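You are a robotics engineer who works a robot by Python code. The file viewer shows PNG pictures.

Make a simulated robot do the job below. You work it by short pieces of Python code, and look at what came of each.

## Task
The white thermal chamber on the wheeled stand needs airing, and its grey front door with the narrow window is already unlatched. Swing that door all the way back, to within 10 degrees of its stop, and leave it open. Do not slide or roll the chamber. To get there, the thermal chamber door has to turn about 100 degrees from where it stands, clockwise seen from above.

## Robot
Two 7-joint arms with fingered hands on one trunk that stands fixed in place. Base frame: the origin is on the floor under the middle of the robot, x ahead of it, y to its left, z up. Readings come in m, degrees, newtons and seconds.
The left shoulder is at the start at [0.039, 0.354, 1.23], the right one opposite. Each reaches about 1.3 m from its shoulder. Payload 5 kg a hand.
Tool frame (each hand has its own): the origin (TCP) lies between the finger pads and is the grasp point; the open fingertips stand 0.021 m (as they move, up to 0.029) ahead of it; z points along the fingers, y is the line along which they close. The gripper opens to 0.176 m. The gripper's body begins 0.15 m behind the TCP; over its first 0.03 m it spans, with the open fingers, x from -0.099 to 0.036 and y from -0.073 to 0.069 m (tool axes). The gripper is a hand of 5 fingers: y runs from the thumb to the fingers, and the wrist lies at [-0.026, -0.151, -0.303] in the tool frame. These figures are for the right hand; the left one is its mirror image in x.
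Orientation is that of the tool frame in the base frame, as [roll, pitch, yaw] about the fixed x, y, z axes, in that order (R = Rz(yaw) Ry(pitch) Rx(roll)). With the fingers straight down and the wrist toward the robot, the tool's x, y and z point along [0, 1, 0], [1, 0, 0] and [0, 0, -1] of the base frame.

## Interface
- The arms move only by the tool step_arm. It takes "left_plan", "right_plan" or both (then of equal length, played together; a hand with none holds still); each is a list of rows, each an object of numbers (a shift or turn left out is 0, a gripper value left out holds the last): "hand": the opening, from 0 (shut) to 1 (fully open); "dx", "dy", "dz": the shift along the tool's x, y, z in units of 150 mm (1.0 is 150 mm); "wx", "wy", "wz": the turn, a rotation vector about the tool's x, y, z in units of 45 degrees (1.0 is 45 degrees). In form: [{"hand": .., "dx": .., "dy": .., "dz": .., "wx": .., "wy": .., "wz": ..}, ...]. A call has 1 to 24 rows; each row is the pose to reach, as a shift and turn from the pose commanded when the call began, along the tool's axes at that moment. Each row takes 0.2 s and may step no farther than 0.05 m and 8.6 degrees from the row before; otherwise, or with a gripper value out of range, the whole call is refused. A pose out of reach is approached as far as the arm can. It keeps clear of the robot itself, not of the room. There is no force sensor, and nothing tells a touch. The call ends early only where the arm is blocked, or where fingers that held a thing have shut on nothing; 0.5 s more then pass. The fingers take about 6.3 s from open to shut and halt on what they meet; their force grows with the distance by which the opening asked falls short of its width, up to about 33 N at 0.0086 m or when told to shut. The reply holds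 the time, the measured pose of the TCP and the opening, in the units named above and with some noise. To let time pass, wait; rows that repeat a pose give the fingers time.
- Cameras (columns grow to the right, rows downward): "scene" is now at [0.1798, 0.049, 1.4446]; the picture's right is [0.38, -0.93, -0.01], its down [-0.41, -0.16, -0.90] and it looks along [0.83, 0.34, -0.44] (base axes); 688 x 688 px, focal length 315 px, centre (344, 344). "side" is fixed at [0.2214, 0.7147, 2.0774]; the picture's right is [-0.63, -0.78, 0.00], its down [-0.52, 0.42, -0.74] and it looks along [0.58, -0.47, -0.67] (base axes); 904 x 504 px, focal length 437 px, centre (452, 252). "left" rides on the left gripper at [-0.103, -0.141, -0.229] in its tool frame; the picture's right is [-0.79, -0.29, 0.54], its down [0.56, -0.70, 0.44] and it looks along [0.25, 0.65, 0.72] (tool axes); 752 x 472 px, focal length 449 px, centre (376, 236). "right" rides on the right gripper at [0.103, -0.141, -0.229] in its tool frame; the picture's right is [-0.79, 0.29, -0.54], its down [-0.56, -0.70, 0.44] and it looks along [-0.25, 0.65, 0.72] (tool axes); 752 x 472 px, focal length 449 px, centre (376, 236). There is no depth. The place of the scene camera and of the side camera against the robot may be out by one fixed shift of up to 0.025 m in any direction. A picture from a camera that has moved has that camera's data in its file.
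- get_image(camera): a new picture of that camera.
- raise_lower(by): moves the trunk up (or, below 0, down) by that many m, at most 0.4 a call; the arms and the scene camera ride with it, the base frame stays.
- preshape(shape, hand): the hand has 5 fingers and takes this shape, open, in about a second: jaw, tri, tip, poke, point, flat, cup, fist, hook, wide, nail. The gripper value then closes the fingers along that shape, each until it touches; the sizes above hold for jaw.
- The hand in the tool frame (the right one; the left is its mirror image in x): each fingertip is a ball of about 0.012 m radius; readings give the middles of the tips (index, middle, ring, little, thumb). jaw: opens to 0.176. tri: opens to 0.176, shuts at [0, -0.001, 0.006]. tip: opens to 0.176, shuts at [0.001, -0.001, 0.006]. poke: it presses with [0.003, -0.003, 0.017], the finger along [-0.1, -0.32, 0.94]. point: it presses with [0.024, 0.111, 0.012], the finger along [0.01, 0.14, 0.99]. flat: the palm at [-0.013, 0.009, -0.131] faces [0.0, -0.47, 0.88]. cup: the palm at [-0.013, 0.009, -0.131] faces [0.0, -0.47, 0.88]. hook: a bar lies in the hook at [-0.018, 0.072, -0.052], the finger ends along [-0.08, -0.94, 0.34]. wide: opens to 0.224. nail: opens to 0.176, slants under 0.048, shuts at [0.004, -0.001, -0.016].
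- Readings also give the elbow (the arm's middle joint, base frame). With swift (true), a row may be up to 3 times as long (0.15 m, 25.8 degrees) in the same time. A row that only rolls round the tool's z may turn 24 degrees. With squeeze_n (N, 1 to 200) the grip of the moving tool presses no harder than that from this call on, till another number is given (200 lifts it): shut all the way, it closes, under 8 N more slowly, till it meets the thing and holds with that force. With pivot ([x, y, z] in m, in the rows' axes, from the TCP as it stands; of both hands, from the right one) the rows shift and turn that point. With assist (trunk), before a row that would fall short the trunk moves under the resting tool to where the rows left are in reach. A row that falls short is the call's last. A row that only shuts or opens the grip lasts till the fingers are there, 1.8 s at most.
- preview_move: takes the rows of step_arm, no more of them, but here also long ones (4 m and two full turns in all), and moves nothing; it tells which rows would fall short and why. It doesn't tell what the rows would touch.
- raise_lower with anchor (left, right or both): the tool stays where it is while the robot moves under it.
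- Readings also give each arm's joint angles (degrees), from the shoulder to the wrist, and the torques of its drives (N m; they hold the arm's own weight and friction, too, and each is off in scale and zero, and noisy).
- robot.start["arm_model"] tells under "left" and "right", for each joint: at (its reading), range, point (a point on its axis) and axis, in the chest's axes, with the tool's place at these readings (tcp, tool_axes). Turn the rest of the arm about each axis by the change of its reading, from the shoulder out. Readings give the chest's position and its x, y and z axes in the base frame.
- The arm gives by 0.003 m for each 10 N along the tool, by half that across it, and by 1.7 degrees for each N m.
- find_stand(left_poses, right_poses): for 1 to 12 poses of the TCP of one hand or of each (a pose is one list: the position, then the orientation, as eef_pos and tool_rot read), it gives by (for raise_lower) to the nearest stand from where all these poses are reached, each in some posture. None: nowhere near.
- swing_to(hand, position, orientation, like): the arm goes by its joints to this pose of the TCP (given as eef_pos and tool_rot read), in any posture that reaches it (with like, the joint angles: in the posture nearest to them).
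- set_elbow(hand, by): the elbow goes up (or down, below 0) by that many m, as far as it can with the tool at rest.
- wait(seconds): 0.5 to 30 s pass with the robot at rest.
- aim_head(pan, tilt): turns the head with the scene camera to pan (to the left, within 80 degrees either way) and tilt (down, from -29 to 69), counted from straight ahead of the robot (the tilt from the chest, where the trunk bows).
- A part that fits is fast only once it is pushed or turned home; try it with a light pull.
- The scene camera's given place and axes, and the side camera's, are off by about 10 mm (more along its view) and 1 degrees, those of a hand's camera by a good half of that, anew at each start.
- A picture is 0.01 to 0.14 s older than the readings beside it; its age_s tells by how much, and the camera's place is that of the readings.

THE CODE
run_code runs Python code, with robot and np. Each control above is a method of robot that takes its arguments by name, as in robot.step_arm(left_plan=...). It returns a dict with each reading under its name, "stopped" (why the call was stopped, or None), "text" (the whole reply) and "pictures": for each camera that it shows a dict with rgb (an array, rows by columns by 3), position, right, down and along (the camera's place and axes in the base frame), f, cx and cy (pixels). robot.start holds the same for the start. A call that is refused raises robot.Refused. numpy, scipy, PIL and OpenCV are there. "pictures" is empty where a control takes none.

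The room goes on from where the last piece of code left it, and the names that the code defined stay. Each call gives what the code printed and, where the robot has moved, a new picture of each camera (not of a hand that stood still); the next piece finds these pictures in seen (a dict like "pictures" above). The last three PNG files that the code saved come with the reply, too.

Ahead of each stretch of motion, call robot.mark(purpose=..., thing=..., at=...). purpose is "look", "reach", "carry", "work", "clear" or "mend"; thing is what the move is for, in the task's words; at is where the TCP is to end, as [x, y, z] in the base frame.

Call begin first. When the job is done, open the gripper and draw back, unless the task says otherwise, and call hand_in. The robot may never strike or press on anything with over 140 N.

Request:
begin()

```text
The code runs in /workdir/runs/start0.
time: 0.0
left_eef_pos: [0.4508, 0.6304, 1.2984]
left_tool_rot: [-180.0, 0.3, 90.1]
left_gripper_width: 0.1757
left_shape: jaw
left_fingertips: [[-0.0113, 0.1, 0.0059], [0.0184, 0.0999, 0.007], [0.0476, 0.1007, 0.0004], [0.075, 0.0975, -0.032], [-0.0002, -0.1015, 0.0043]]
left_joint angles: [60.7, 106.0, -9.6, 120.9, 108.1, -90.2, 27.3]
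left_joint torques: [18.01, 23.78, 27.74, -14.99, -2.03, 4.79, 0.2]
left_elbow: [-0.0535, 0.8347, 1.3324]
right_eef_pos: [0.5584, 0.0557, 1.234]
right_tool_rot: [-180.0, 0.0, 90.0]
right_gripper_width: 0.1757
right_shape: jaw
right_fingertips: [[0.0109, 0.1, 0.0061], [-0.0194, 0.0995, 0.0075], [-0.0476, 0.1015, -0.0002], [-0.0744, 0.0987, -0.0313], [0.0006, -0.1007, 0.0044]]
right_joint angles: [152.6, 11.0, -105.7, 111.2, 105.2, -72.4, 95.1]
right_joint torques: [40.09, 15.18, 12.36, -34.49, -6.8, 0.55, 0.41]
right_elbow: [0.3102, -0.4157, 1.6487]
trunk travel left (down, up): [-0.39, 0.411]
chest position: [0.036, 0.0005, 1.2309]
chest axes: [[0.996, 0.0002, -0.0898], [-0.0002, 1.0, -0.0002], [0.0898, 0.0002, 0.996]]
head pan, tilt: [22.3, 25.1]
at 0 s; pictures: scene, right, left, side
```

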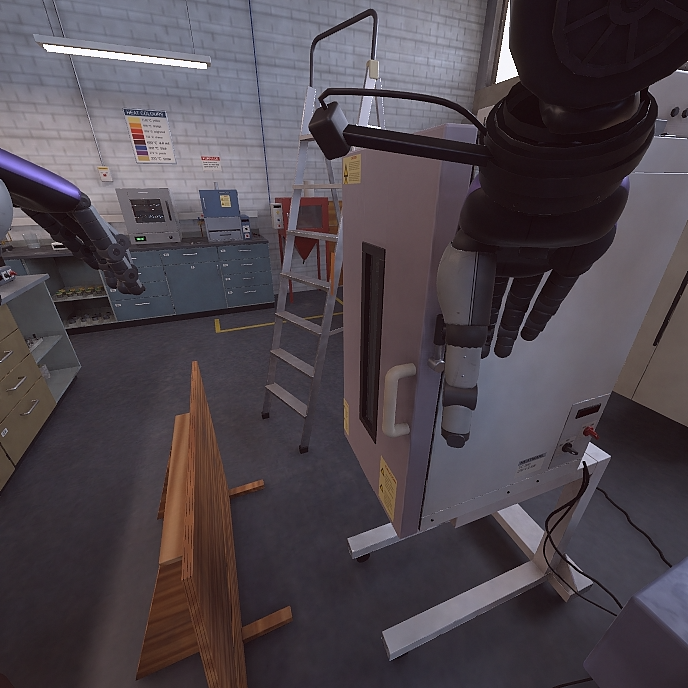

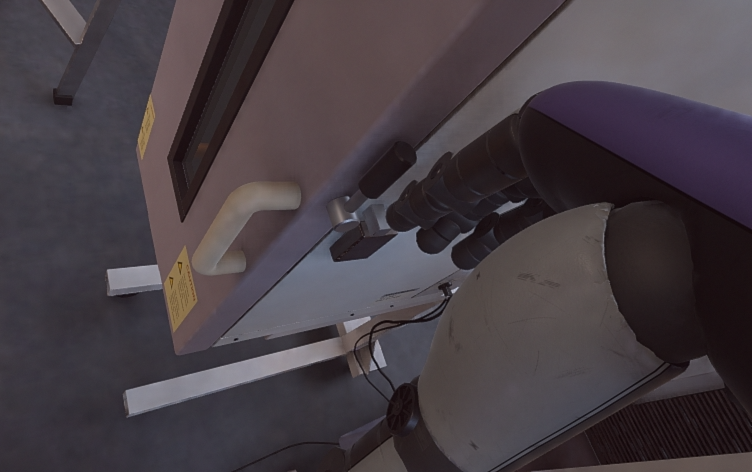

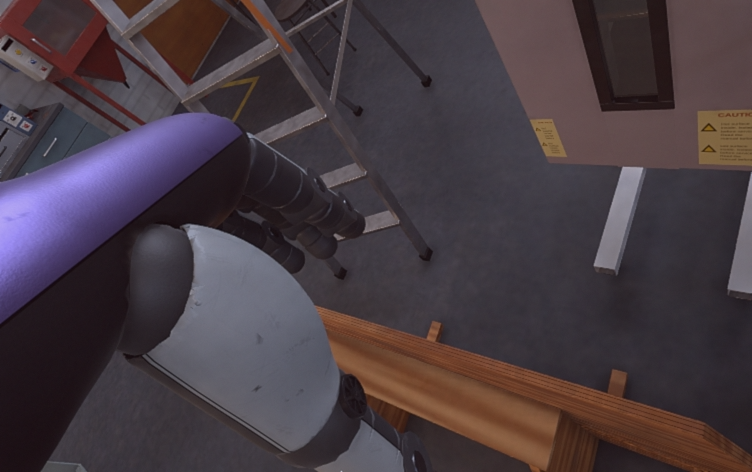

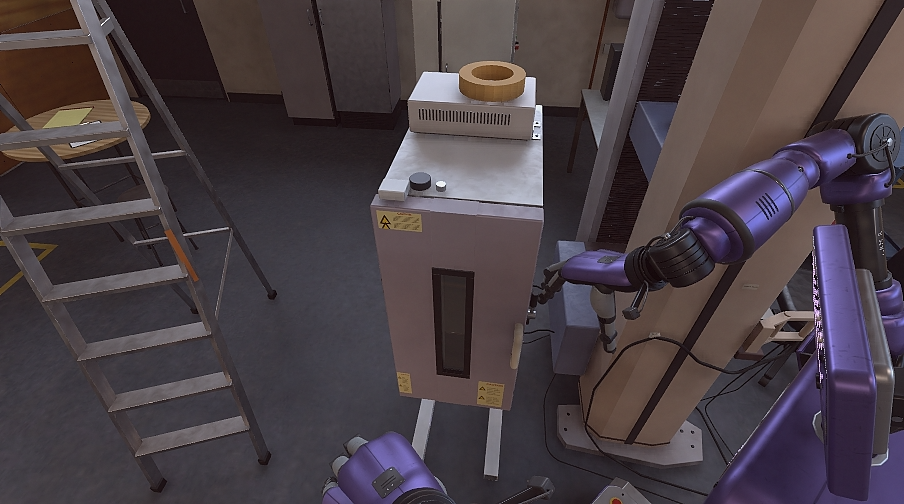

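```python
from PIL import Image
import json
st=robot.start
print(st.keys())
P0=st['pictures']
for k,p in P0.items():
    print(k,{a:(np.round(b,4).tolist() if a!='rgb' else b.shape) for a,b in p.items()})
    Image.fromarray(p['rgb']).save(f's0_{k}.png')
print(json.dumps(st['arm_model'],default=lambda o:np.asarray(o).tolist()))
def crop(p,box,s,name,gamma=0.7):
    im=Image.fromarray(((p['rgb']/255.)**gamma*255).astype(np.uint8)).crop(box)
    im=im.resize((im.width*s,im.height*s),Image.LANCZOS); im.save(name)
crop(P0['scene'],(320,100,520,560),3,'a.png')
crop(P0['side'],(350,150,570,430),4,'b.png')
crop(P0['right'],(110,80,460,380),3,'c.png')
```

```text
dict_keys(['stopped', 'text', 'time', 'left_eef_pos', 'left_tool_rot', 'left_gripper_width', 'left_shape', 'left_fingertips', 'left_joint angles', 'left_joint torques', 'left_elbow', 'right_eef_pos', 'right_tool_rot', 'right_gripper_width', 'right_shape', 'right_fingertips', 'right_joint angles', 'right_joint torques', 'right_elbow', 'trunk travel left (down, up)', 'chest position', 'chest axes', 'head pan, tilt', 'pictures', 'arm_model'])
scene {'position': [0.1798, 0.049, 1.4446], 'right': [0.379, -0.9254, -0.0052], 'down': [-0.4059, -0.1612, -0.8996], 'along': [0.8316, 0.3431, -0.4367], 'f': 314.7, 'cx': 344.0, 'cy': 344.0, 'age_s': 0.051, 'rgb': (688, 688, 3)}
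right {'position': [0.4187, 0.1593, 1.4635], 'right': [0.2857, -0.7919, 0.5398], 'down': [-0.7025, -0.5561, -0.4441], 'along': [0.6518, -0.2523, -0.7151], 'f': 449.1, 'cx': 376.0, 'cy': 236.0, 'age_s': 0.04, 'rgb': (472, 752, 3)}
left {'position': [0.3085, 0.5285, 1.5282], 'right': [-0.2863, -0.7953, -0.5344], 'down': [-0.7051, 0.5525, -0.4445], 'along': [0.6488, 0.2496, -0.7189], 'f': 449.1, 'cx': 376.0, 'cy': 236.0, 'age_s': 0.056, 'rgb': (472, 752, 3)}
side {'position': [0.2214, 0.7147, 2.0774], 'right': [-0.6289, -0.7775, 0.0], 'down': [-0.5214, 0.4217, -0.7418], 'along': [0.5768, -0.4665, -0.6706], 'f': 437.2, 'cx': 452.0, 'cy': 252.0, 'age_s': 0.078, 'rgb': (504, 904, 3)}
{"left": {"at": [60.7, 106.04, -9.57, 120.93, 108.12, -90.22, 27.31], "range": [[-66.0, 170.0], [-23.0, 147.0], [-147.0, 147.0], [2.0, 144.0], [-164.0, 164.0], [-115.0, 115.0], [-172.0, 172.0]], "point": [[0.0026, 0.2682, -0.0006], [0.0026, 0.3539, -0.0005], [-0.0338, 0.4978, 0.0192], [-0.0962, 0.8354, 0.0944], [0.0034, 0.7995, 0.2034], [0.2066, 0.657, 0.3947], [0.2441, 0.6569, 0.3544]], "axis": [[0.0, -1.0, -0.0002], [0.477, -0.0002, 0.8789], [0.2428, -0.9611, -0.132], [0.7536, 0.2725, -0.5982], [-0.6488, 0.4546, -0.6102], [-0.3348, -0.8907, -0.3076], [-0.6808, 0.003, 0.7324]], "slides": [false, false, false, false, false, false, false], "tcp": [0.3878, 0.6295, 0.1093], "tool_axes": [[-0.0014, 1.0, -0.0054], [0.9947, 0.002, 0.1029], [0.1029, -0.0052, -0.9947]]}, "right": {"at": [152.6, 11.0, -105.75, 111.19, 105.24, -72.44, 95.05], "range": [[-66.0, 170.0], [-23.0, 147.0], [-147.0, 147.0], [2.0, 144.0], [-164.0, 164.0], [-115.0, 115.0], [-172.0, 172.0]], "point": [[0.0026, -0.2686, -0.0007], [0.0026, -0.3544, -0.0007], [0.0684, -0.383, 0.1308], [0.2339, -0.415, 0.4391], [0.2745, -0.2689, 0.4288],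 [0.3197, 0.0287, 0.3419], [0.3571, 0.0288, 0.3017]], "axis": [[0.0, -1.0, -0.0002], [0.8942, 0.0001, -0.4476], [0.4394, -0.191, 0.8777], [-0.8375, 0.2663, 0.4772], [0.1441, 0.9499, -0.2773], [0.7287, 0.0877, 0.6792], [0.6818, 0.0006, -0.7316]], "slides": [false, false, false, false, false, false, false], "tcp": [0.5011, 0.0552, 0.0567], "tool_axes": [[-0.0002, 1.0, 0.0007], [0.9946, 0.0001, 0.1042], [0.1042, 0.0007, -0.9946]]}}
at 0 s; pictures: a.png, b.png, c.png
```

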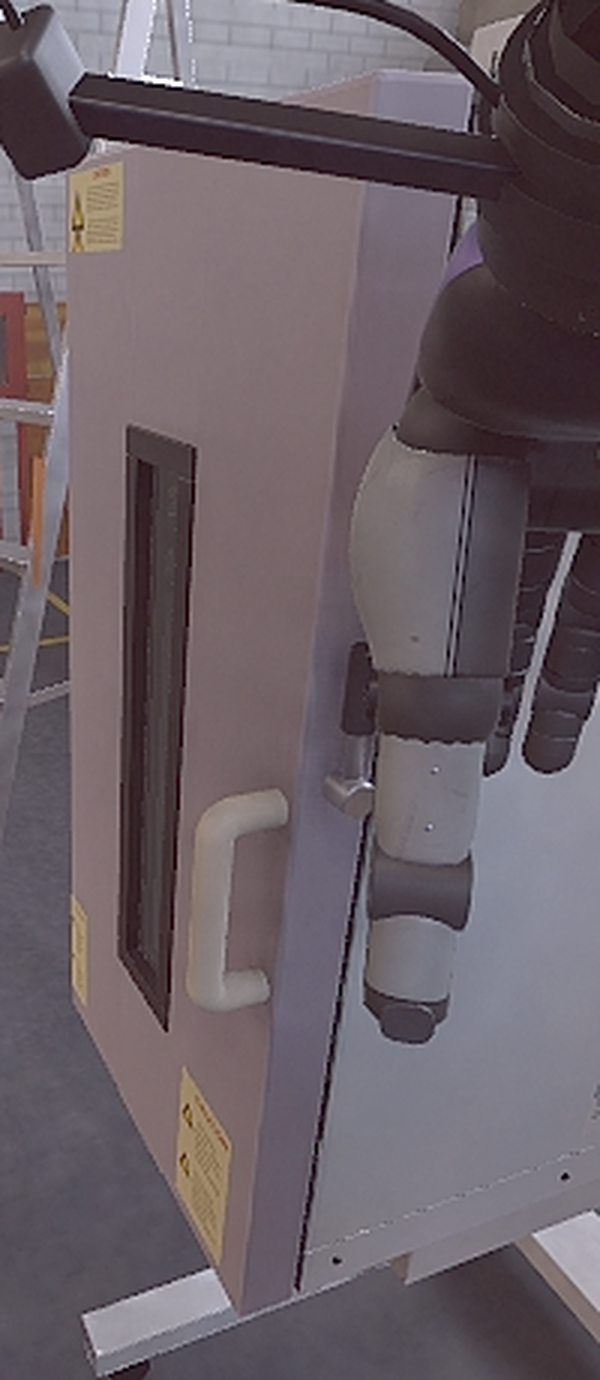

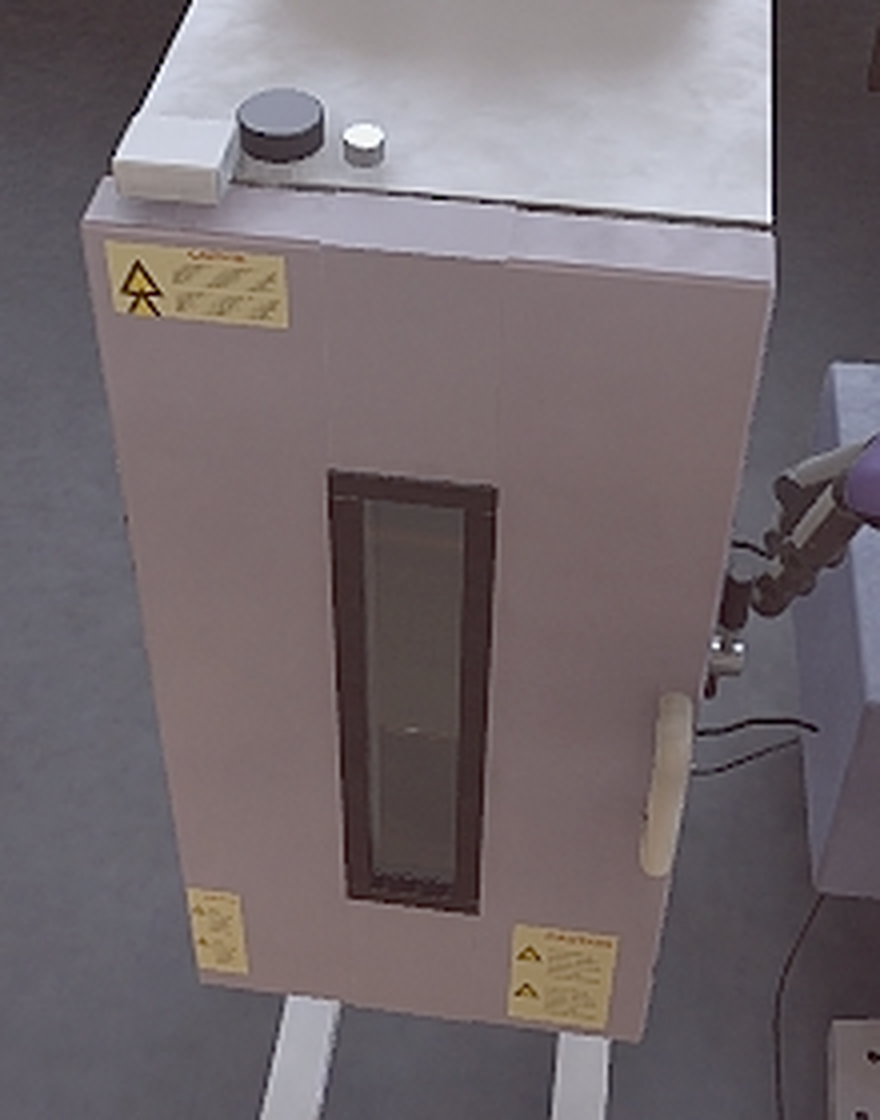

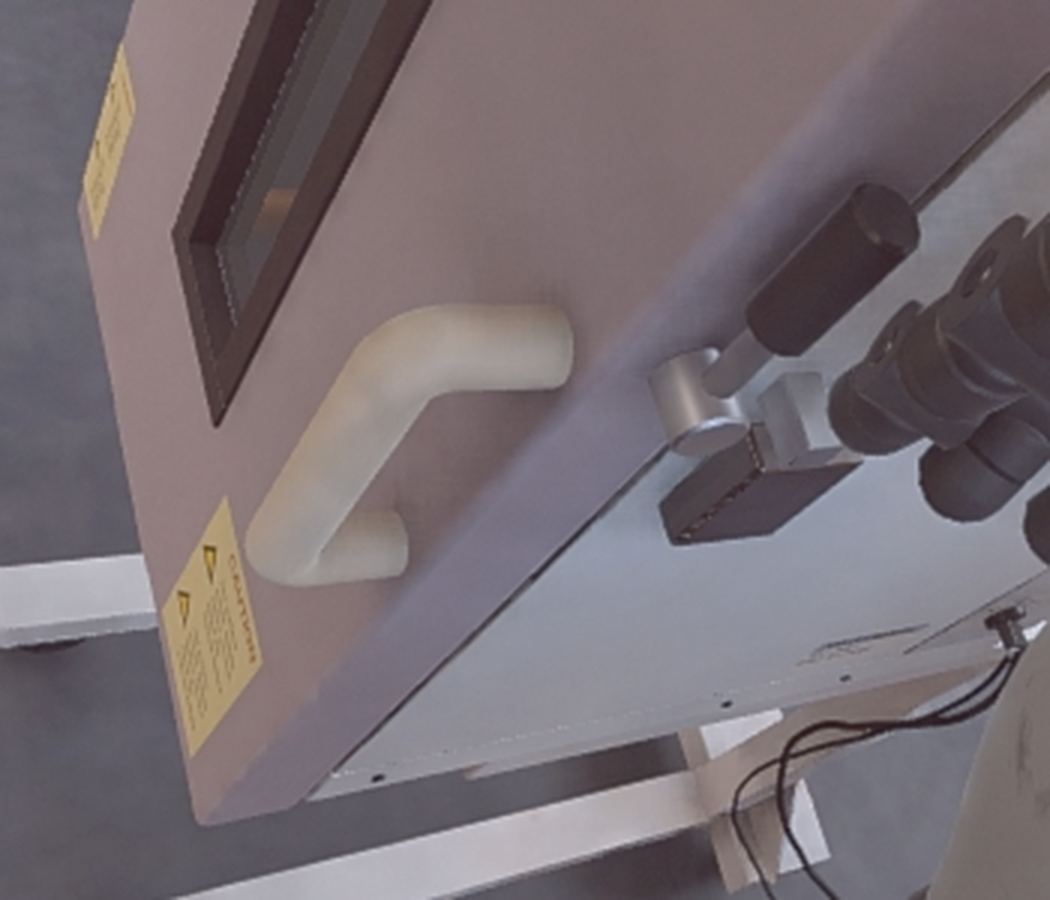

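```python
from scipy.spatial.transform import Rotation as Rot
from scipy.optimize import least_squares
def ray(p,uv):
    d=np.array(p['along'])+np.array(p['right'])*(uv[0]-p['cx'])/p['f']+np.array(p['down'])*(uv[1]-p['cy'])/p['f']
    return np.array(p['position']),d/np.linalg.norm(d)
def proj(p,X):
    v=np.asarray(X)-np.array(p['position'])
    z=v@np.array(p['along'])
    return np.stack([p['cx']+p['f']*(v@np.array(p['right']))/z,p['cy']+p['f']*(v@np.array(p['down']))/z],-1)
def tri(obs,P=P0):
    A=np.zeros((3,3));b=np.zeros(3)
    for k,uv in obs.items():
        o,d=ray(P[k],uv);M=np.eye(3)-np.outer(d,d);A+=M;b+=M@o
    X=np.linalg.solve(A,b)
    return X,{k:np.round(proj(P[k],X)-uv,1).tolist() for k,uv in obs.items()}
def onz(p,uv,z):
    o,d=ray(p,uv);return o+d*(z-o[2])/d[2]
F=dict(
wTL=dict(scene=(362.3,242.3),side=(432.5,267.5)),
wTR=dict(scene=(385.3,249),side=(474.5,271.7)),
wBL=dict(scene=(359.7,418.3),side=(437,374.5),right=(167.7,158.3),left=(602,110)),
wBR=dict(scene=(375.7,443.7),side=(469.7,378.5),right=(182.3,222.7),left=(674,109)),
dBR=dict(scene=(401,538.3),side=(510,410.5),right=(176.7,354.7)),
dBL=dict(scene=(344.3,433.3),side=(400,395.5),right=(136,149),left=(549,163)),
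dTR=dict(scene=(446,123.3),side=(542.5,220.7)),
dTL=dict(scene=(342.7,155),side=(370.5,205.5)),
hT=dict(scene=(414.3,369.3),right=(298.3,195.7)),
hB=dict(scene=(408.3,428.3),right=(243.3,261.7)),
barT=dict(scene=(391.5,374),right=(243,197),side=(519,326)),
barB=dict(scene=(388.5,431),right=(204,263),side=(514,365)),
sTL=dict(scene=(381,455.5),side=(478.5,381),right=(185.3,245.3),left=(698,111)),
sBL=dict(scene=(378.7,496.5),side=(477,404),right=(164.3,283),left=(699,164)),
sBR=dict(scene=(393.3,522),side=(501.5,408),right=(173.5,332.5)),
sTR=dict(scene=(396.7,480),side=(504.5,384),right=(197.5,301)),
dBRback=dict(scene=(418.3,531),right=(209,348)),
legR=dict(scene=(382.5,634),side=(484,474),right=(124,391),left=(728,291)),
legL=dict(scene=(348,539),right=(107,270),left=(594,265)),
ladF=dict(scene=(303,452),side=(264,463),right=(63,103),left=(426,259)),
)
for n,o in F.items():
    X,r=tri(o);print(n,np.round(X,3),r)
```

```text
wTL [0.837 0.277 1.347] {'scene': [-0.2, 0.2], 'side': [0.0, -0.2]}
wTR [0.763 0.207 1.347] {'scene': [-0.7, 0.6], 'side': [0.2, -0.6]}
wBL [0.84  0.287 0.877] {'scene': [-3.8, -1.2], 'side': [-3.1, 1.9], 'right': [6.7, 5.4], 'left': [5.5, -4.7]}
wBR [0.767 0.216 0.872] {'scene': [-3.6, -0.7], 'side': [-3.2, 2.4], 'right': [6.7, 4.1], 'left': [6.3, -5.6]}
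dBR [0.659 0.114 0.714] {'scene': [-3.6, -1.9], 'side': [-0.1, 1.6], 'right': [8.0, 2.0]}
dBL [0.937 0.375 0.713] {'scene': [-3.6, -0.9], 'side': [-2.8, 2.3], 'right': [5.6, 4.3], 'left': [4.3, -4.8]}
dTR [0.663 0.112 1.517] {'scene': [-2.4, 2.7], 'side': [1.0, -1.5]}
dTL [0.936 0.364 1.516] {'scene': [-0.9, 1.0], 'side': [0.5, -1.2]}
hT [0.702 0.127 1.14 ] {'scene': [-2.8, 0.9], 'right': [5.7, 0.6]}
hB [0.689 0.127 1.009] {'scene': [-3.8, 0.7], 'right': [7.0, 1.0]}
barT [0.647 0.154 1.172] {'scene': [-0.1, -7.5], 'right': [23.4, 4.1], 'side': [-1.0, 9.6]}
barB [0.644 0.156 1.036] {'scene': [-3.1, -2.6], 'right': [9.9, 5.6], 'side': [-0.8, 1.9]}
sTL [0.747 0.195 0.86 ] {'scene': [-3.3, -1.1], 'side': [-2.7, 2.6], 'right': [7.2, 3.5], 'left': [5.8, -4.4]}
sBL [0.747 0.194 0.716] {'scene': [-3.1, -1.7], 'side': [-2.7, 2.9], 'right': [6.7, 3.0], 'left': [5.8, -3.7]}
sBR [0.678 0.138 0.733] {'scene': [-3.3, -1.7], 'side': [-0.3, 1.2], 'right': [7.1, 2.8]}
sTR [0.68  0.138 0.874] {'scene': [-2.8, -2.0], 'side': [-0.3, 1.9], 'right': [8.0, 2.9]}
dBRback [0.699 0.079 0.696] {'scene': [-3.6, 0.4], 'right': [5.3, 0.6]}
legR [0.715 0.147 0.102] {'scene': [-3.4, -1.9], 'side': [-1.4, 4.1], 'right': [5.9, -0.1], 'left': [5.1, -3.5]}
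legL [0.98  0.381 0.072] {'scene': [-3.3, 0.4], 'right': [5.2, 0.4], 'left': [0.3, -0.3]}
ladF [ 1.444  0.873 -0.028] {'scene': [-3.0, 0.1], 'side': [-2.9, 1.2], 'right': [1.6, 1.6], 'left': [3.8, -4.0]}
at 0 s; pictures: none, as the robot has not moved
```

```python
from PIL import ImageDraw
def Rm(rpy): return Rot.from_euler('xyz',rpy,degrees=True).as_matrix()
def tips(r,h):
    return np.array(r[h+'_eef_pos'])+np.array(r[h+'_fingertips'])@Rm(r[h+'_tool_rot']).T
def cropo(p,box,s,name,pts=None,rad=None,gamma=0.6,grid=10):
    im=Image.fromarray(((p['rgb']/255.)**gamma*255).astype(np.uint8)).crop(box)
    im=im.resize((im.width*s,im.height*s),Image.BICUBIC); d=ImageDraw.Draw(im)
    if grid:
        for u in range((box[0]//grid+1)*grid,box[2],grid):
            d.line([((u-box[0])*s,0),((u-box[0])*s,8)],fill='yellow'); d.text(((u-box[0])*s+2,8),str(u),fill='yellow')
        for v in range((box[1]//grid+1)*grid,box[3],grid):
            d.line([(0,(v-box[1])*s),(8,(v-box[1])*s)],fill='yellow'); d.text((10,(v-box[1])*s-4),str(v),fill='yellow')
    if pts is not None:
        for X in pts:
            uv=proj(p,X); z=(np.array(X)-p['position'])@np.array(p['along'])
            if z<=0: continue
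            x,y=(uv[0]-box[0])*s,(uv[1]-box[1])*s
            r=(rad*p['f']/z*s) if rad else 2
            d.ellipse([x-r,y-r,x+r,y+r],outline='lime')
    if name: im.save(name)
    return im
tR=tips(st,'right');tL=tips(st,'left')
def sheet(ims,name):
    W=sum(i.width for i in ims);H=max(i.height for i in ims)
    o=Image.new('RGB',(W,H));x=0
    for i in ims:o.paste(i,(x,0));x+=i.width
    o.save(name)
sheet([cropo(P0['scene'],(430,310,560,460),6,None,tR,0.012),cropo(P0['scene'],(80,230,160,310),8,None,tL,0.012)],'a.png')
sheet([cropo(P0['right'],(370,170,510,290),5,None,tR,0.012),cropo(P0['left'],(250,180,390,300),5,None,tL,0.012)],'b.png')
sheet([cropo(P0['side'],(515,250,635,370),6,None,tR,0.012),cropo(P0['side'],(310,420,400,504),7,None,tL,0.012)],'c.png')
```

```text
at 0 s; pictures: a.png, b.png, c.png
```

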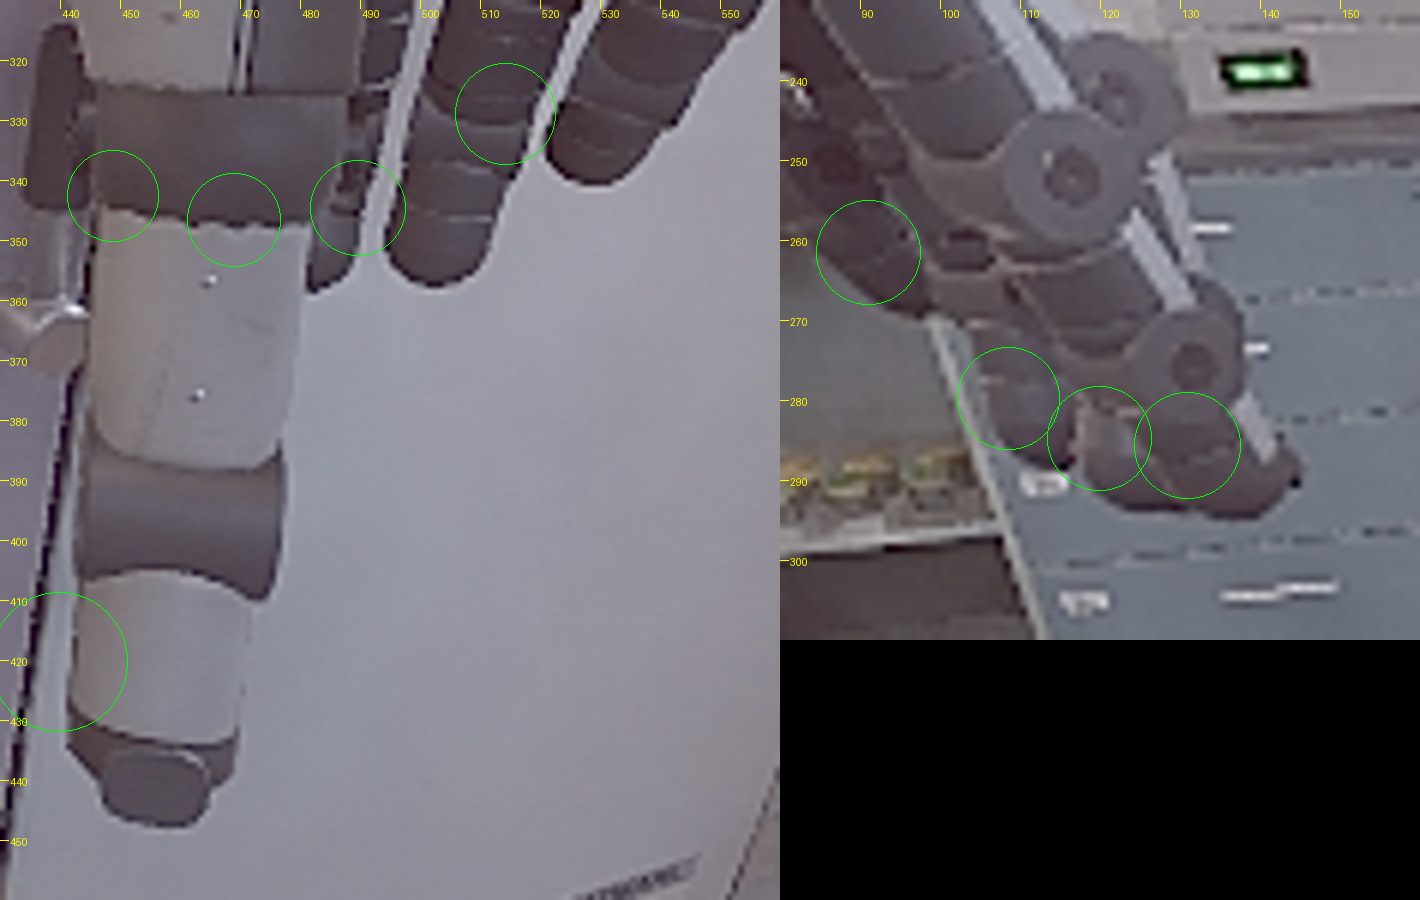

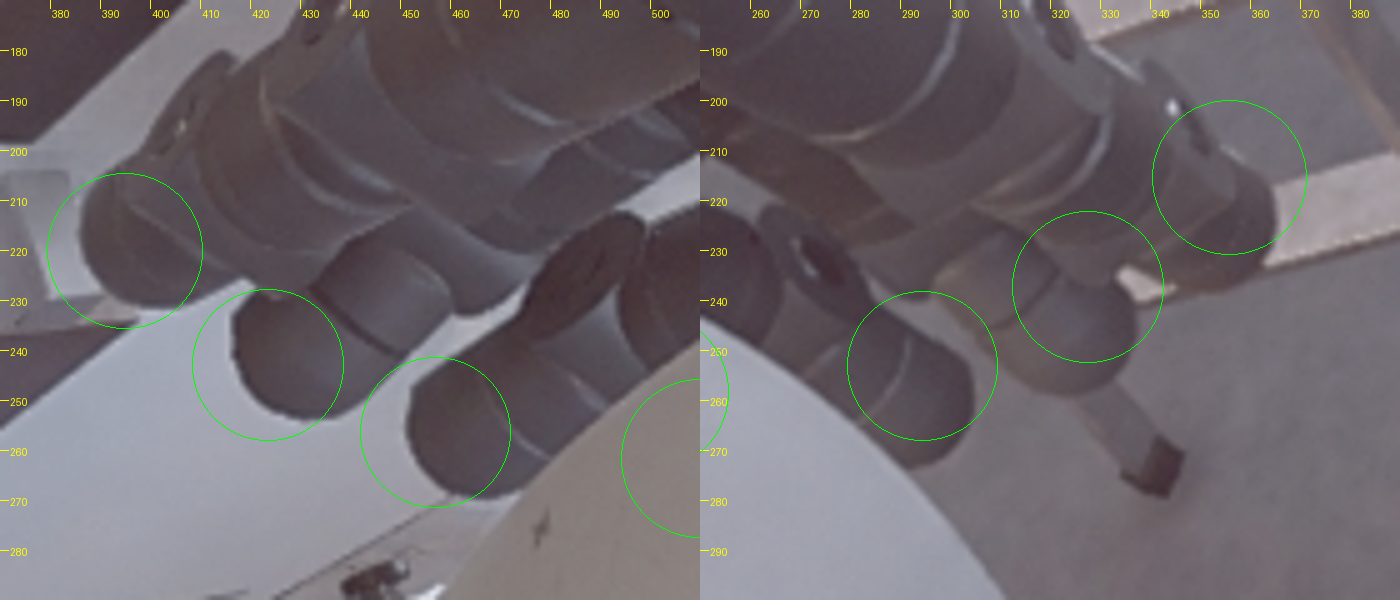

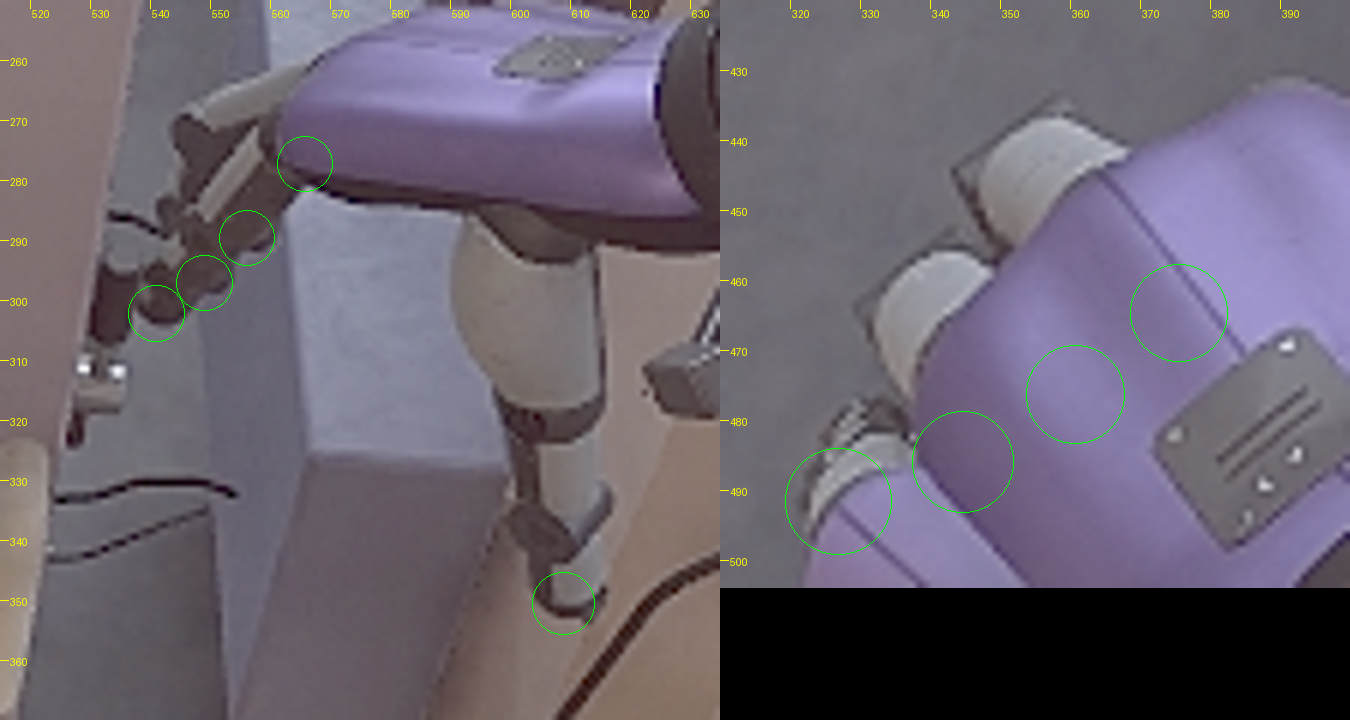

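```python
known=[('scene',tR[2],(502.5,349.5)),('scene',tR[3],(529,332.5)),('scene',tR[1],(481.5,351)),('scene',tR[4],(455.5,431)),
('scene',tL[0],(136.5,287.5)),('scene',tL[2],(113,282)),
('right',tR[0],(400,217)),('right',tR[1],(429.5,240)),('right',tR[2],(465,255.5)),
('left',tL[0],(351,224)),('left',tL[1],(323,245)),('left',tL[2],(291,259)),
('side',tR[0],(541.5,299.5)),('side',tR[1],(549,295)),('side',tR[2],(556,288)),('side',tR[4],(609,348.5))]
cams=['scene','side','right','left']
def adj(p,x):
    R=Rot.from_rotvec(x[3:6]).as_matrix();q=dict(p)
    q['position']=np.array(p['position'])+x[:3]
    for a in('right','down','along'):q[a]=R@np.array(p[a])
    return q
names=[n for n in F if n not in('barT','barB','dTL','legR','legL')]
def res(x):
    Q={c:adj(P0[c],x[6*i:6*i+6]) for i,c in enumerate(cams)}
    X={n:x[24+3*i:27+3*i] for i,n in enumerate(names)}
    r=[]
    for i,c in enumerate(cams):
        sp,sr=(0.016,0.012) if i<2 else (0.005,0.008)
        r+=list(x[6*i:6*i+3]/sp)+list(x[6*i+3:6*i+6]/sr)
    for c,Xk,uv in known:r+=list((proj(Q[c],Xk)-uv)/2.0)
    for n in names:
        for c,uv in F[n].items():r+=list((proj(Q[c],X[n])-uv)/(1.0 if n[0] in 'ws' else 2))
    r+=list((X['wTL'][:2]-X['wBL'][:2])/0.003)+list((X['wTR'][:2]-X['wBR'][:2])/0.003)+list((X['dTR'][:2]-X['dBR'][:2])/0.004)
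    r+=[(X['wTL'][2]-X['wTR'][2])/0.002,(X['wBL'][2]-X['wBR'][2])/0.002,(X['dBL'][2]-X['dBR'][2])/0.003,X['ladF'][2]/0.02]
    return np.array(r)
x0=np.concatenate([np.zeros(24)]+[tri(F[n])[0] for n in names])
s=least_squares(res,x0,loss='soft_l1')
Q0={c:adj(P0[c],s.x[6*i:6*i+6]) for i,c in enumerate(cams)}
CX={c:s.x[6*i:6*i+6] for i,c in enumerate(cams)}
for c in cams:print(c,np.round(CX[c][:3],4),np.round(np.degrees(CX[c][3:]),2))
for n,o in F.items():
    X,r=tri(o,Q0);print(n,np.round(X,3),r)
for c,Xk,uv in known:print(c,np.round(proj(Q0[c],Xk)-uv,1))
sheet([cropo(P0['scene'],(370,340,450,450),8,None),cropo(P0['side'],(495,290,545,400),8,None)],'a.png')
sheet([cropo(P0['right'],(180,165,320,290),8,None)],'b.png')
sheet([cropo(P0['side'],(360,160,460,240),9,None),cropo(P0['scene'],(325,120,385,200),9,None)],'c.png')
```

```text
scene [0.0083 0.0141 0.0016] [0.15 0.1  0.44]
side [-0.0079  0.0087  0.0005] [-0.02 -0.07  0.06]
right [ 0.0043 -0.0009 -0.0106] [-0.11 -0.03  0.05]
left [-0.0007 -0.0037  0.004 ] [-0.43 -0.04 -0.43]
wTL [0.826 0.289 1.351] {'scene': [0.3, -0.3], 'side': [-0.1, 0.4]}
wTR [0.753 0.22  1.352] {'scene': [-0.1, 0.0], 'side': [-0.0, -0.1]}
wBL [0.826 0.29  0.895] {'scene': [-0.3, -0.1], 'side': [-0.1, -0.2], 'right': [0.4, 0.2], 'left': [0.3, 0.4]}
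wBR [0.752 0.221 0.893] {'scene': [-0.1, 0.2], 'side': [-0.3, 0.2], 'right': [-0.1, 0.0], 'left': [0.6, -0.8]}
dBR [0.653 0.124 0.73 ] {'scene': [-0.6, 0.4], 'side': [0.0, -0.2], 'right': [0.7, -0.3]}
dBL [0.923 0.376 0.732] {'scene': [-0.1, 0.2], 'side': [0.1, 0.2], 'right': [0.2, -0.1], 'left': [-0.4, -0.4]}
dTR [0.655 0.126 1.518] {'scene': [-0.3, 0.3], 'side': [0.1, -0.2]}
dTL [0.927 0.375 1.517] {'scene': [-0.2, 0.2], 'side': [0.1, -0.2]}
hT [0.671 0.134 1.167] {'scene': [0.4, -0.1], 'right': [-0.9, -0.1]}
hB [0.666 0.134 1.039] {'scene': [-0.2, 0.0], 'right': [0.3, 0.0]}
barT [0.639 0.162 1.18 ] {'scene': [3.6, -5.6], 'right': [14.0, -4.1], 'side': [0.1, 8.5]}
barB [0.637 0.165 1.047] {'scene': [0.2, -0.5], 'right': [0.3, 0.5], 'side': [-0.1, 0.3]}
sTL [0.732 0.201 0.883] {'scene': [0.1, -0.3], 'side': [0.1, 0.3], 'right': [0.4, -0.0], 'left': [-0.1, 0.1]}
sBL [0.732 0.2   0.743] {'scene': [0.2, -0.7], 'side': [-0.1, 0.3], 'right': [0.2, 0.8], 'left': [-0.0, 0.1]}
sBR [0.672 0.148 0.749] {'scene': [-0.3, 0.5], 'side': [-0.1, -0.5], 'right': [-0.3, 0.1]}
sTR [0.673 0.148 0.888] {'scene': [0.2, 0.0], 'side': [0.2, 0.3], 'right': [0.1, -0.7]}
dBRback [0.682 0.09  0.737] {'scene': [-0.1, 0.0], 'right': [0.1, 0.0]}
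legR [0.702 0.155 0.149] {'scene': [-0.2, -0.5], 'side': [0.5, 1.2], 'right': [0.8, -0.0], 'left': [-0.7, -1.0]}
legL [0.94  0.372 0.16 ] {'scene': [-0.2, -0.1], 'right': [0.5, -0.0], 'left': [0.1, 0.3]}
ladF [ 1.426  0.867 -0.005] {'scene': [0.2, 0.8], 'side': [0.0, -0.8], 'right': [-1.7, -1.1], 'left': [-0.1, -0.4]}
scene [ 0.5 -0.2]
scene [-0.  1.]
scene [-0.   0.3]
scene [ 0.3 -0.9]
scene [-0.5  0.9]
scene [0.4 0.4]
right [0.1 0. ]
right [-0.   0.7]
right [-1.2 -0.8]
left [ 0.1 -1. ]
left [ 0.1 -0.4]
left [-0.6  1.3]
side [0.1 0. ]
side [ 0.6 -0.4]
side [ 0.6 -0.8]
side [-0.1 -1.3]
at 0 s; pictures: a.png, b.png, c.png
```

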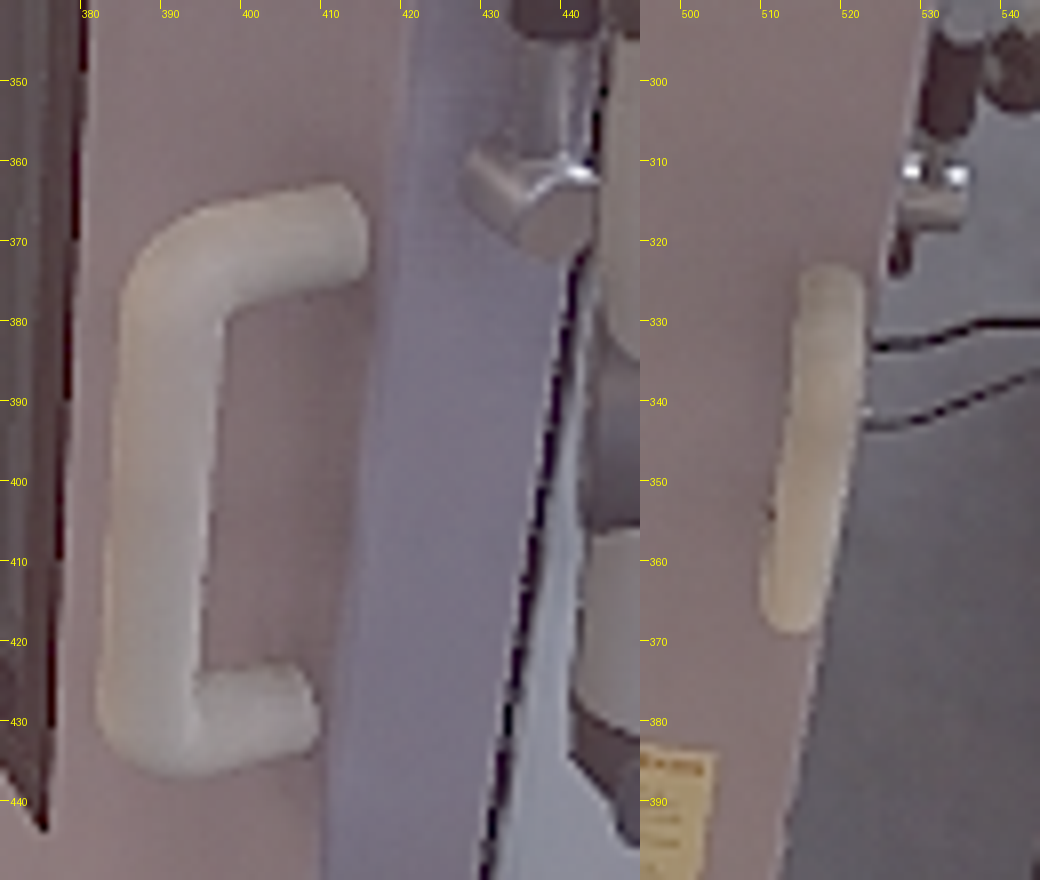

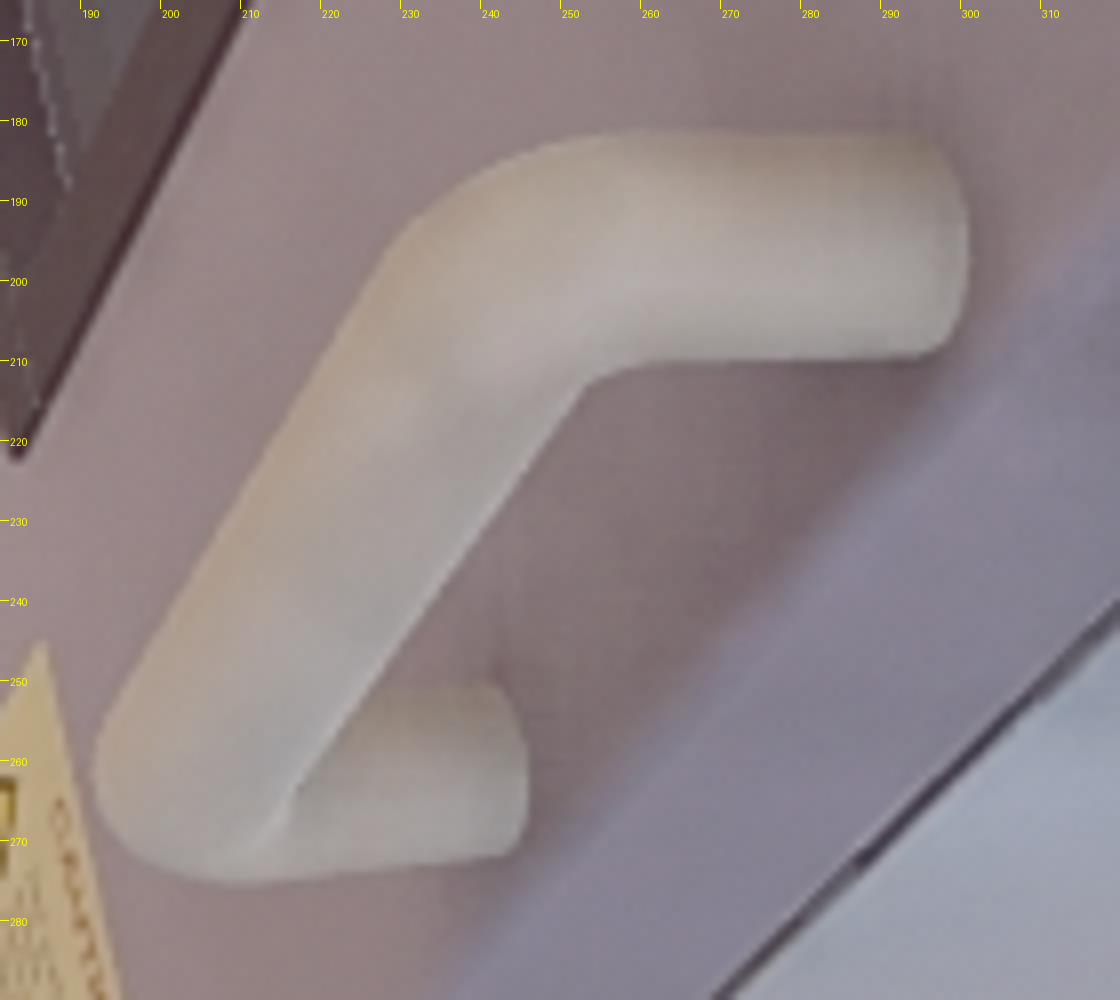

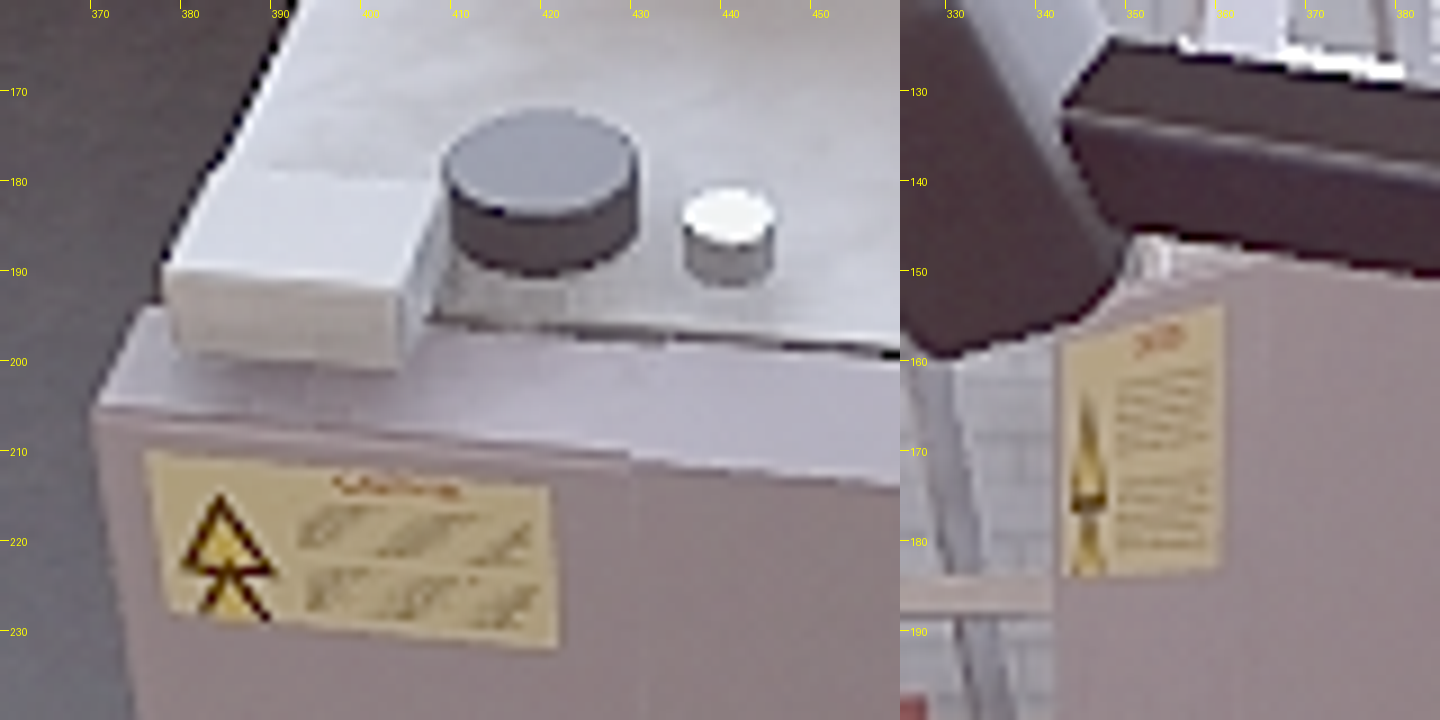

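```python
G=dict(
woodNear=dict(scene=(186,577),left=(700,420)),
woodFootA=dict(scene=(262,483),left=(437,322)),
woodFootB=dict(scene=(290,611),left=(620,372)),
ladF2=dict(scene=(266,417),side=(159,489),left=(341,277)),
ladStep1R=dict(scene=(304,415),side=(249,428),left=(399,222)),
latchHub=dict(scene=(439.5,367),right=(346,225.5),side=(535,315)),
latchTop=dict(scene=(440,316),right=(405,151),side=(534,296)),
hTc=dict(scene=(412.5,369),right=(295.5,195.5)),
hBc=dict(scene=(407,428.5),right=(242,261)),
)
for n,o in G.items():
    X,r=tri(o,Q0);print(n,np.round(X,3),r)
# bar centre line from silhouettes
obs=[('scene',(384.5,385),-1),('scene',(383,420),-1),('scene',(397.7,385),1),('scene',(395,420),1),
('right',(215,220),-1),('right',(198,247),-1),('right',(247,220),1),('right',(225,251),1),
('side',(513.3,340),-1),('side',(511,358),-1),('side',(522.3,340),1),('side',(519.6,358),1)]
def rb(x):
    r=[]
    for c,uv,sg in obs:
        o,d=ray(Q0[c],uv);d2=d[:2]/np.linalg.norm(d[:2]);nr=np.array([d2[1],-d2[0]])
        r.append((o[:2]-x[:2])@nr-sg*x[2])
    return r
sb=least_squares(rb,[0.637,0.165,0.011]);print(sb.x,np.round(sb.fun,4))
BAR=sb.x[:2]
A=np.array([0.654,0.125]);B=np.array([0.925,0.3755]);U=(B-A)/np.linalg.norm(B-A);N=np.array([-U[1],U[0]])
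print('U',U,np.degrees(np.arctan2(U[1],U[0])),'bar in door frame',(BAR-A)@U,(BAR-A)@N)
for nm,uv in dict(FL=(370.5,205),BL=(376,194.3),FR=(542.5,220.7),BR=(543.7,209),blkL=(379.5,199),blkR=(404,201),blkB=(407.5,195.5),bodyFL=(378,193),bodyBL=(408,131),bodyFR=(543,206),bodyBR=(542,105)).items():
    X=onz(Q0['side'],uv,1.518);print(nm,np.round(X,3),round((X[:2]-A)@U,3),round((X[:2]-A)@N,3))
sheet([cropo(P0['side'],(360,190,420,410),5,None,grid=20),cropo(P0['left'],(460,0,580,180),6,None,grid=20)],'a.png')
sheet([cropo(P0['side'],(0,0,300,504),2,None,grid=50),cropo(P0['scene'],(240,0,400,470),2,None,grid=50)],'b.png')
```

```text
woodNear [0.388 0.465 0.808] {'scene': [3.1, -3.2], 'left': [2.5, 5.3]}
woodFootA [1.097 0.92  0.073] {'scene': [0.5, -0.6], 'left': [0.2, 1.0]}
woodFootB [0.668 0.491 0.064] {'scene': [-0.2, 0.2], 'left': [-0.1, -0.3]}
ladF2 [1.598 1.267 0.014] {'scene': [-0.8, 0.8], 'side': [0.2, -1.2], 'left': [-0.3, -0.7]}
ladStep1R [1.428 0.839 0.29 ] {'scene': [0.4, 0.5], 'side': [1.2, 0.1], 'left': [-2.1, -0.1]}
latchHub [0.652 0.092 1.191] {'scene': [0.4, -0.5], 'right': [-0.6, 0.7], 'side': [-0.2, 0.1]}
latchTop [0.657 0.103 1.274] {'scene': [-0.0, -0.1], 'right': [-7.3, 1.9], 'side': [0.5, -1.9]}
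hTc [0.667 0.137 1.169] {'scene': [0.5, -0.2], 'right': [-1.2, -0.1]}
hBc [0.666 0.136 1.038] {'scene': [0.1, -0.0], 'right': [-0.2, -0.0]}
[0.63627644 0.16623291 0.01087238] [-0.0001  0.0008  0.0004  0.0005  0.0001 -0.0003 -0.0009 -0.0007 -0.0008
  0.0004 -0.0002  0.001 ]
U [0.73433578 0.67878639] 42.74888007330297 bar in door frame 0.014973293783864155 0.04230931620384176
FL [0.927 0.376 1.518] 0.37 -0.001
BL [0.954 0.345 1.518] 0.37 -0.042
FR [0.654 0.126 1.518] 0.001 0.001
BR [0.681 0.094 1.518] -0.002 -0.041
blkL [0.934 0.348 1.518] 0.357 -0.026
blkR [0.893 0.311 1.518] 0.302 -0.026
blkB [0.906 0.293 1.518] 0.299 -0.048
bodyFL [0.956 0.339 1.518] 0.367 -0.048
bodyBL [1.161 0.115 1.518] 0.366 -0.352
bodyFR [0.689 0.087 1.518] -0.0 -0.052
bodyBR [ 1.045 -0.3    1.518] -0.001 -0.578
at 0 s; pictures: a.png, b.png
```

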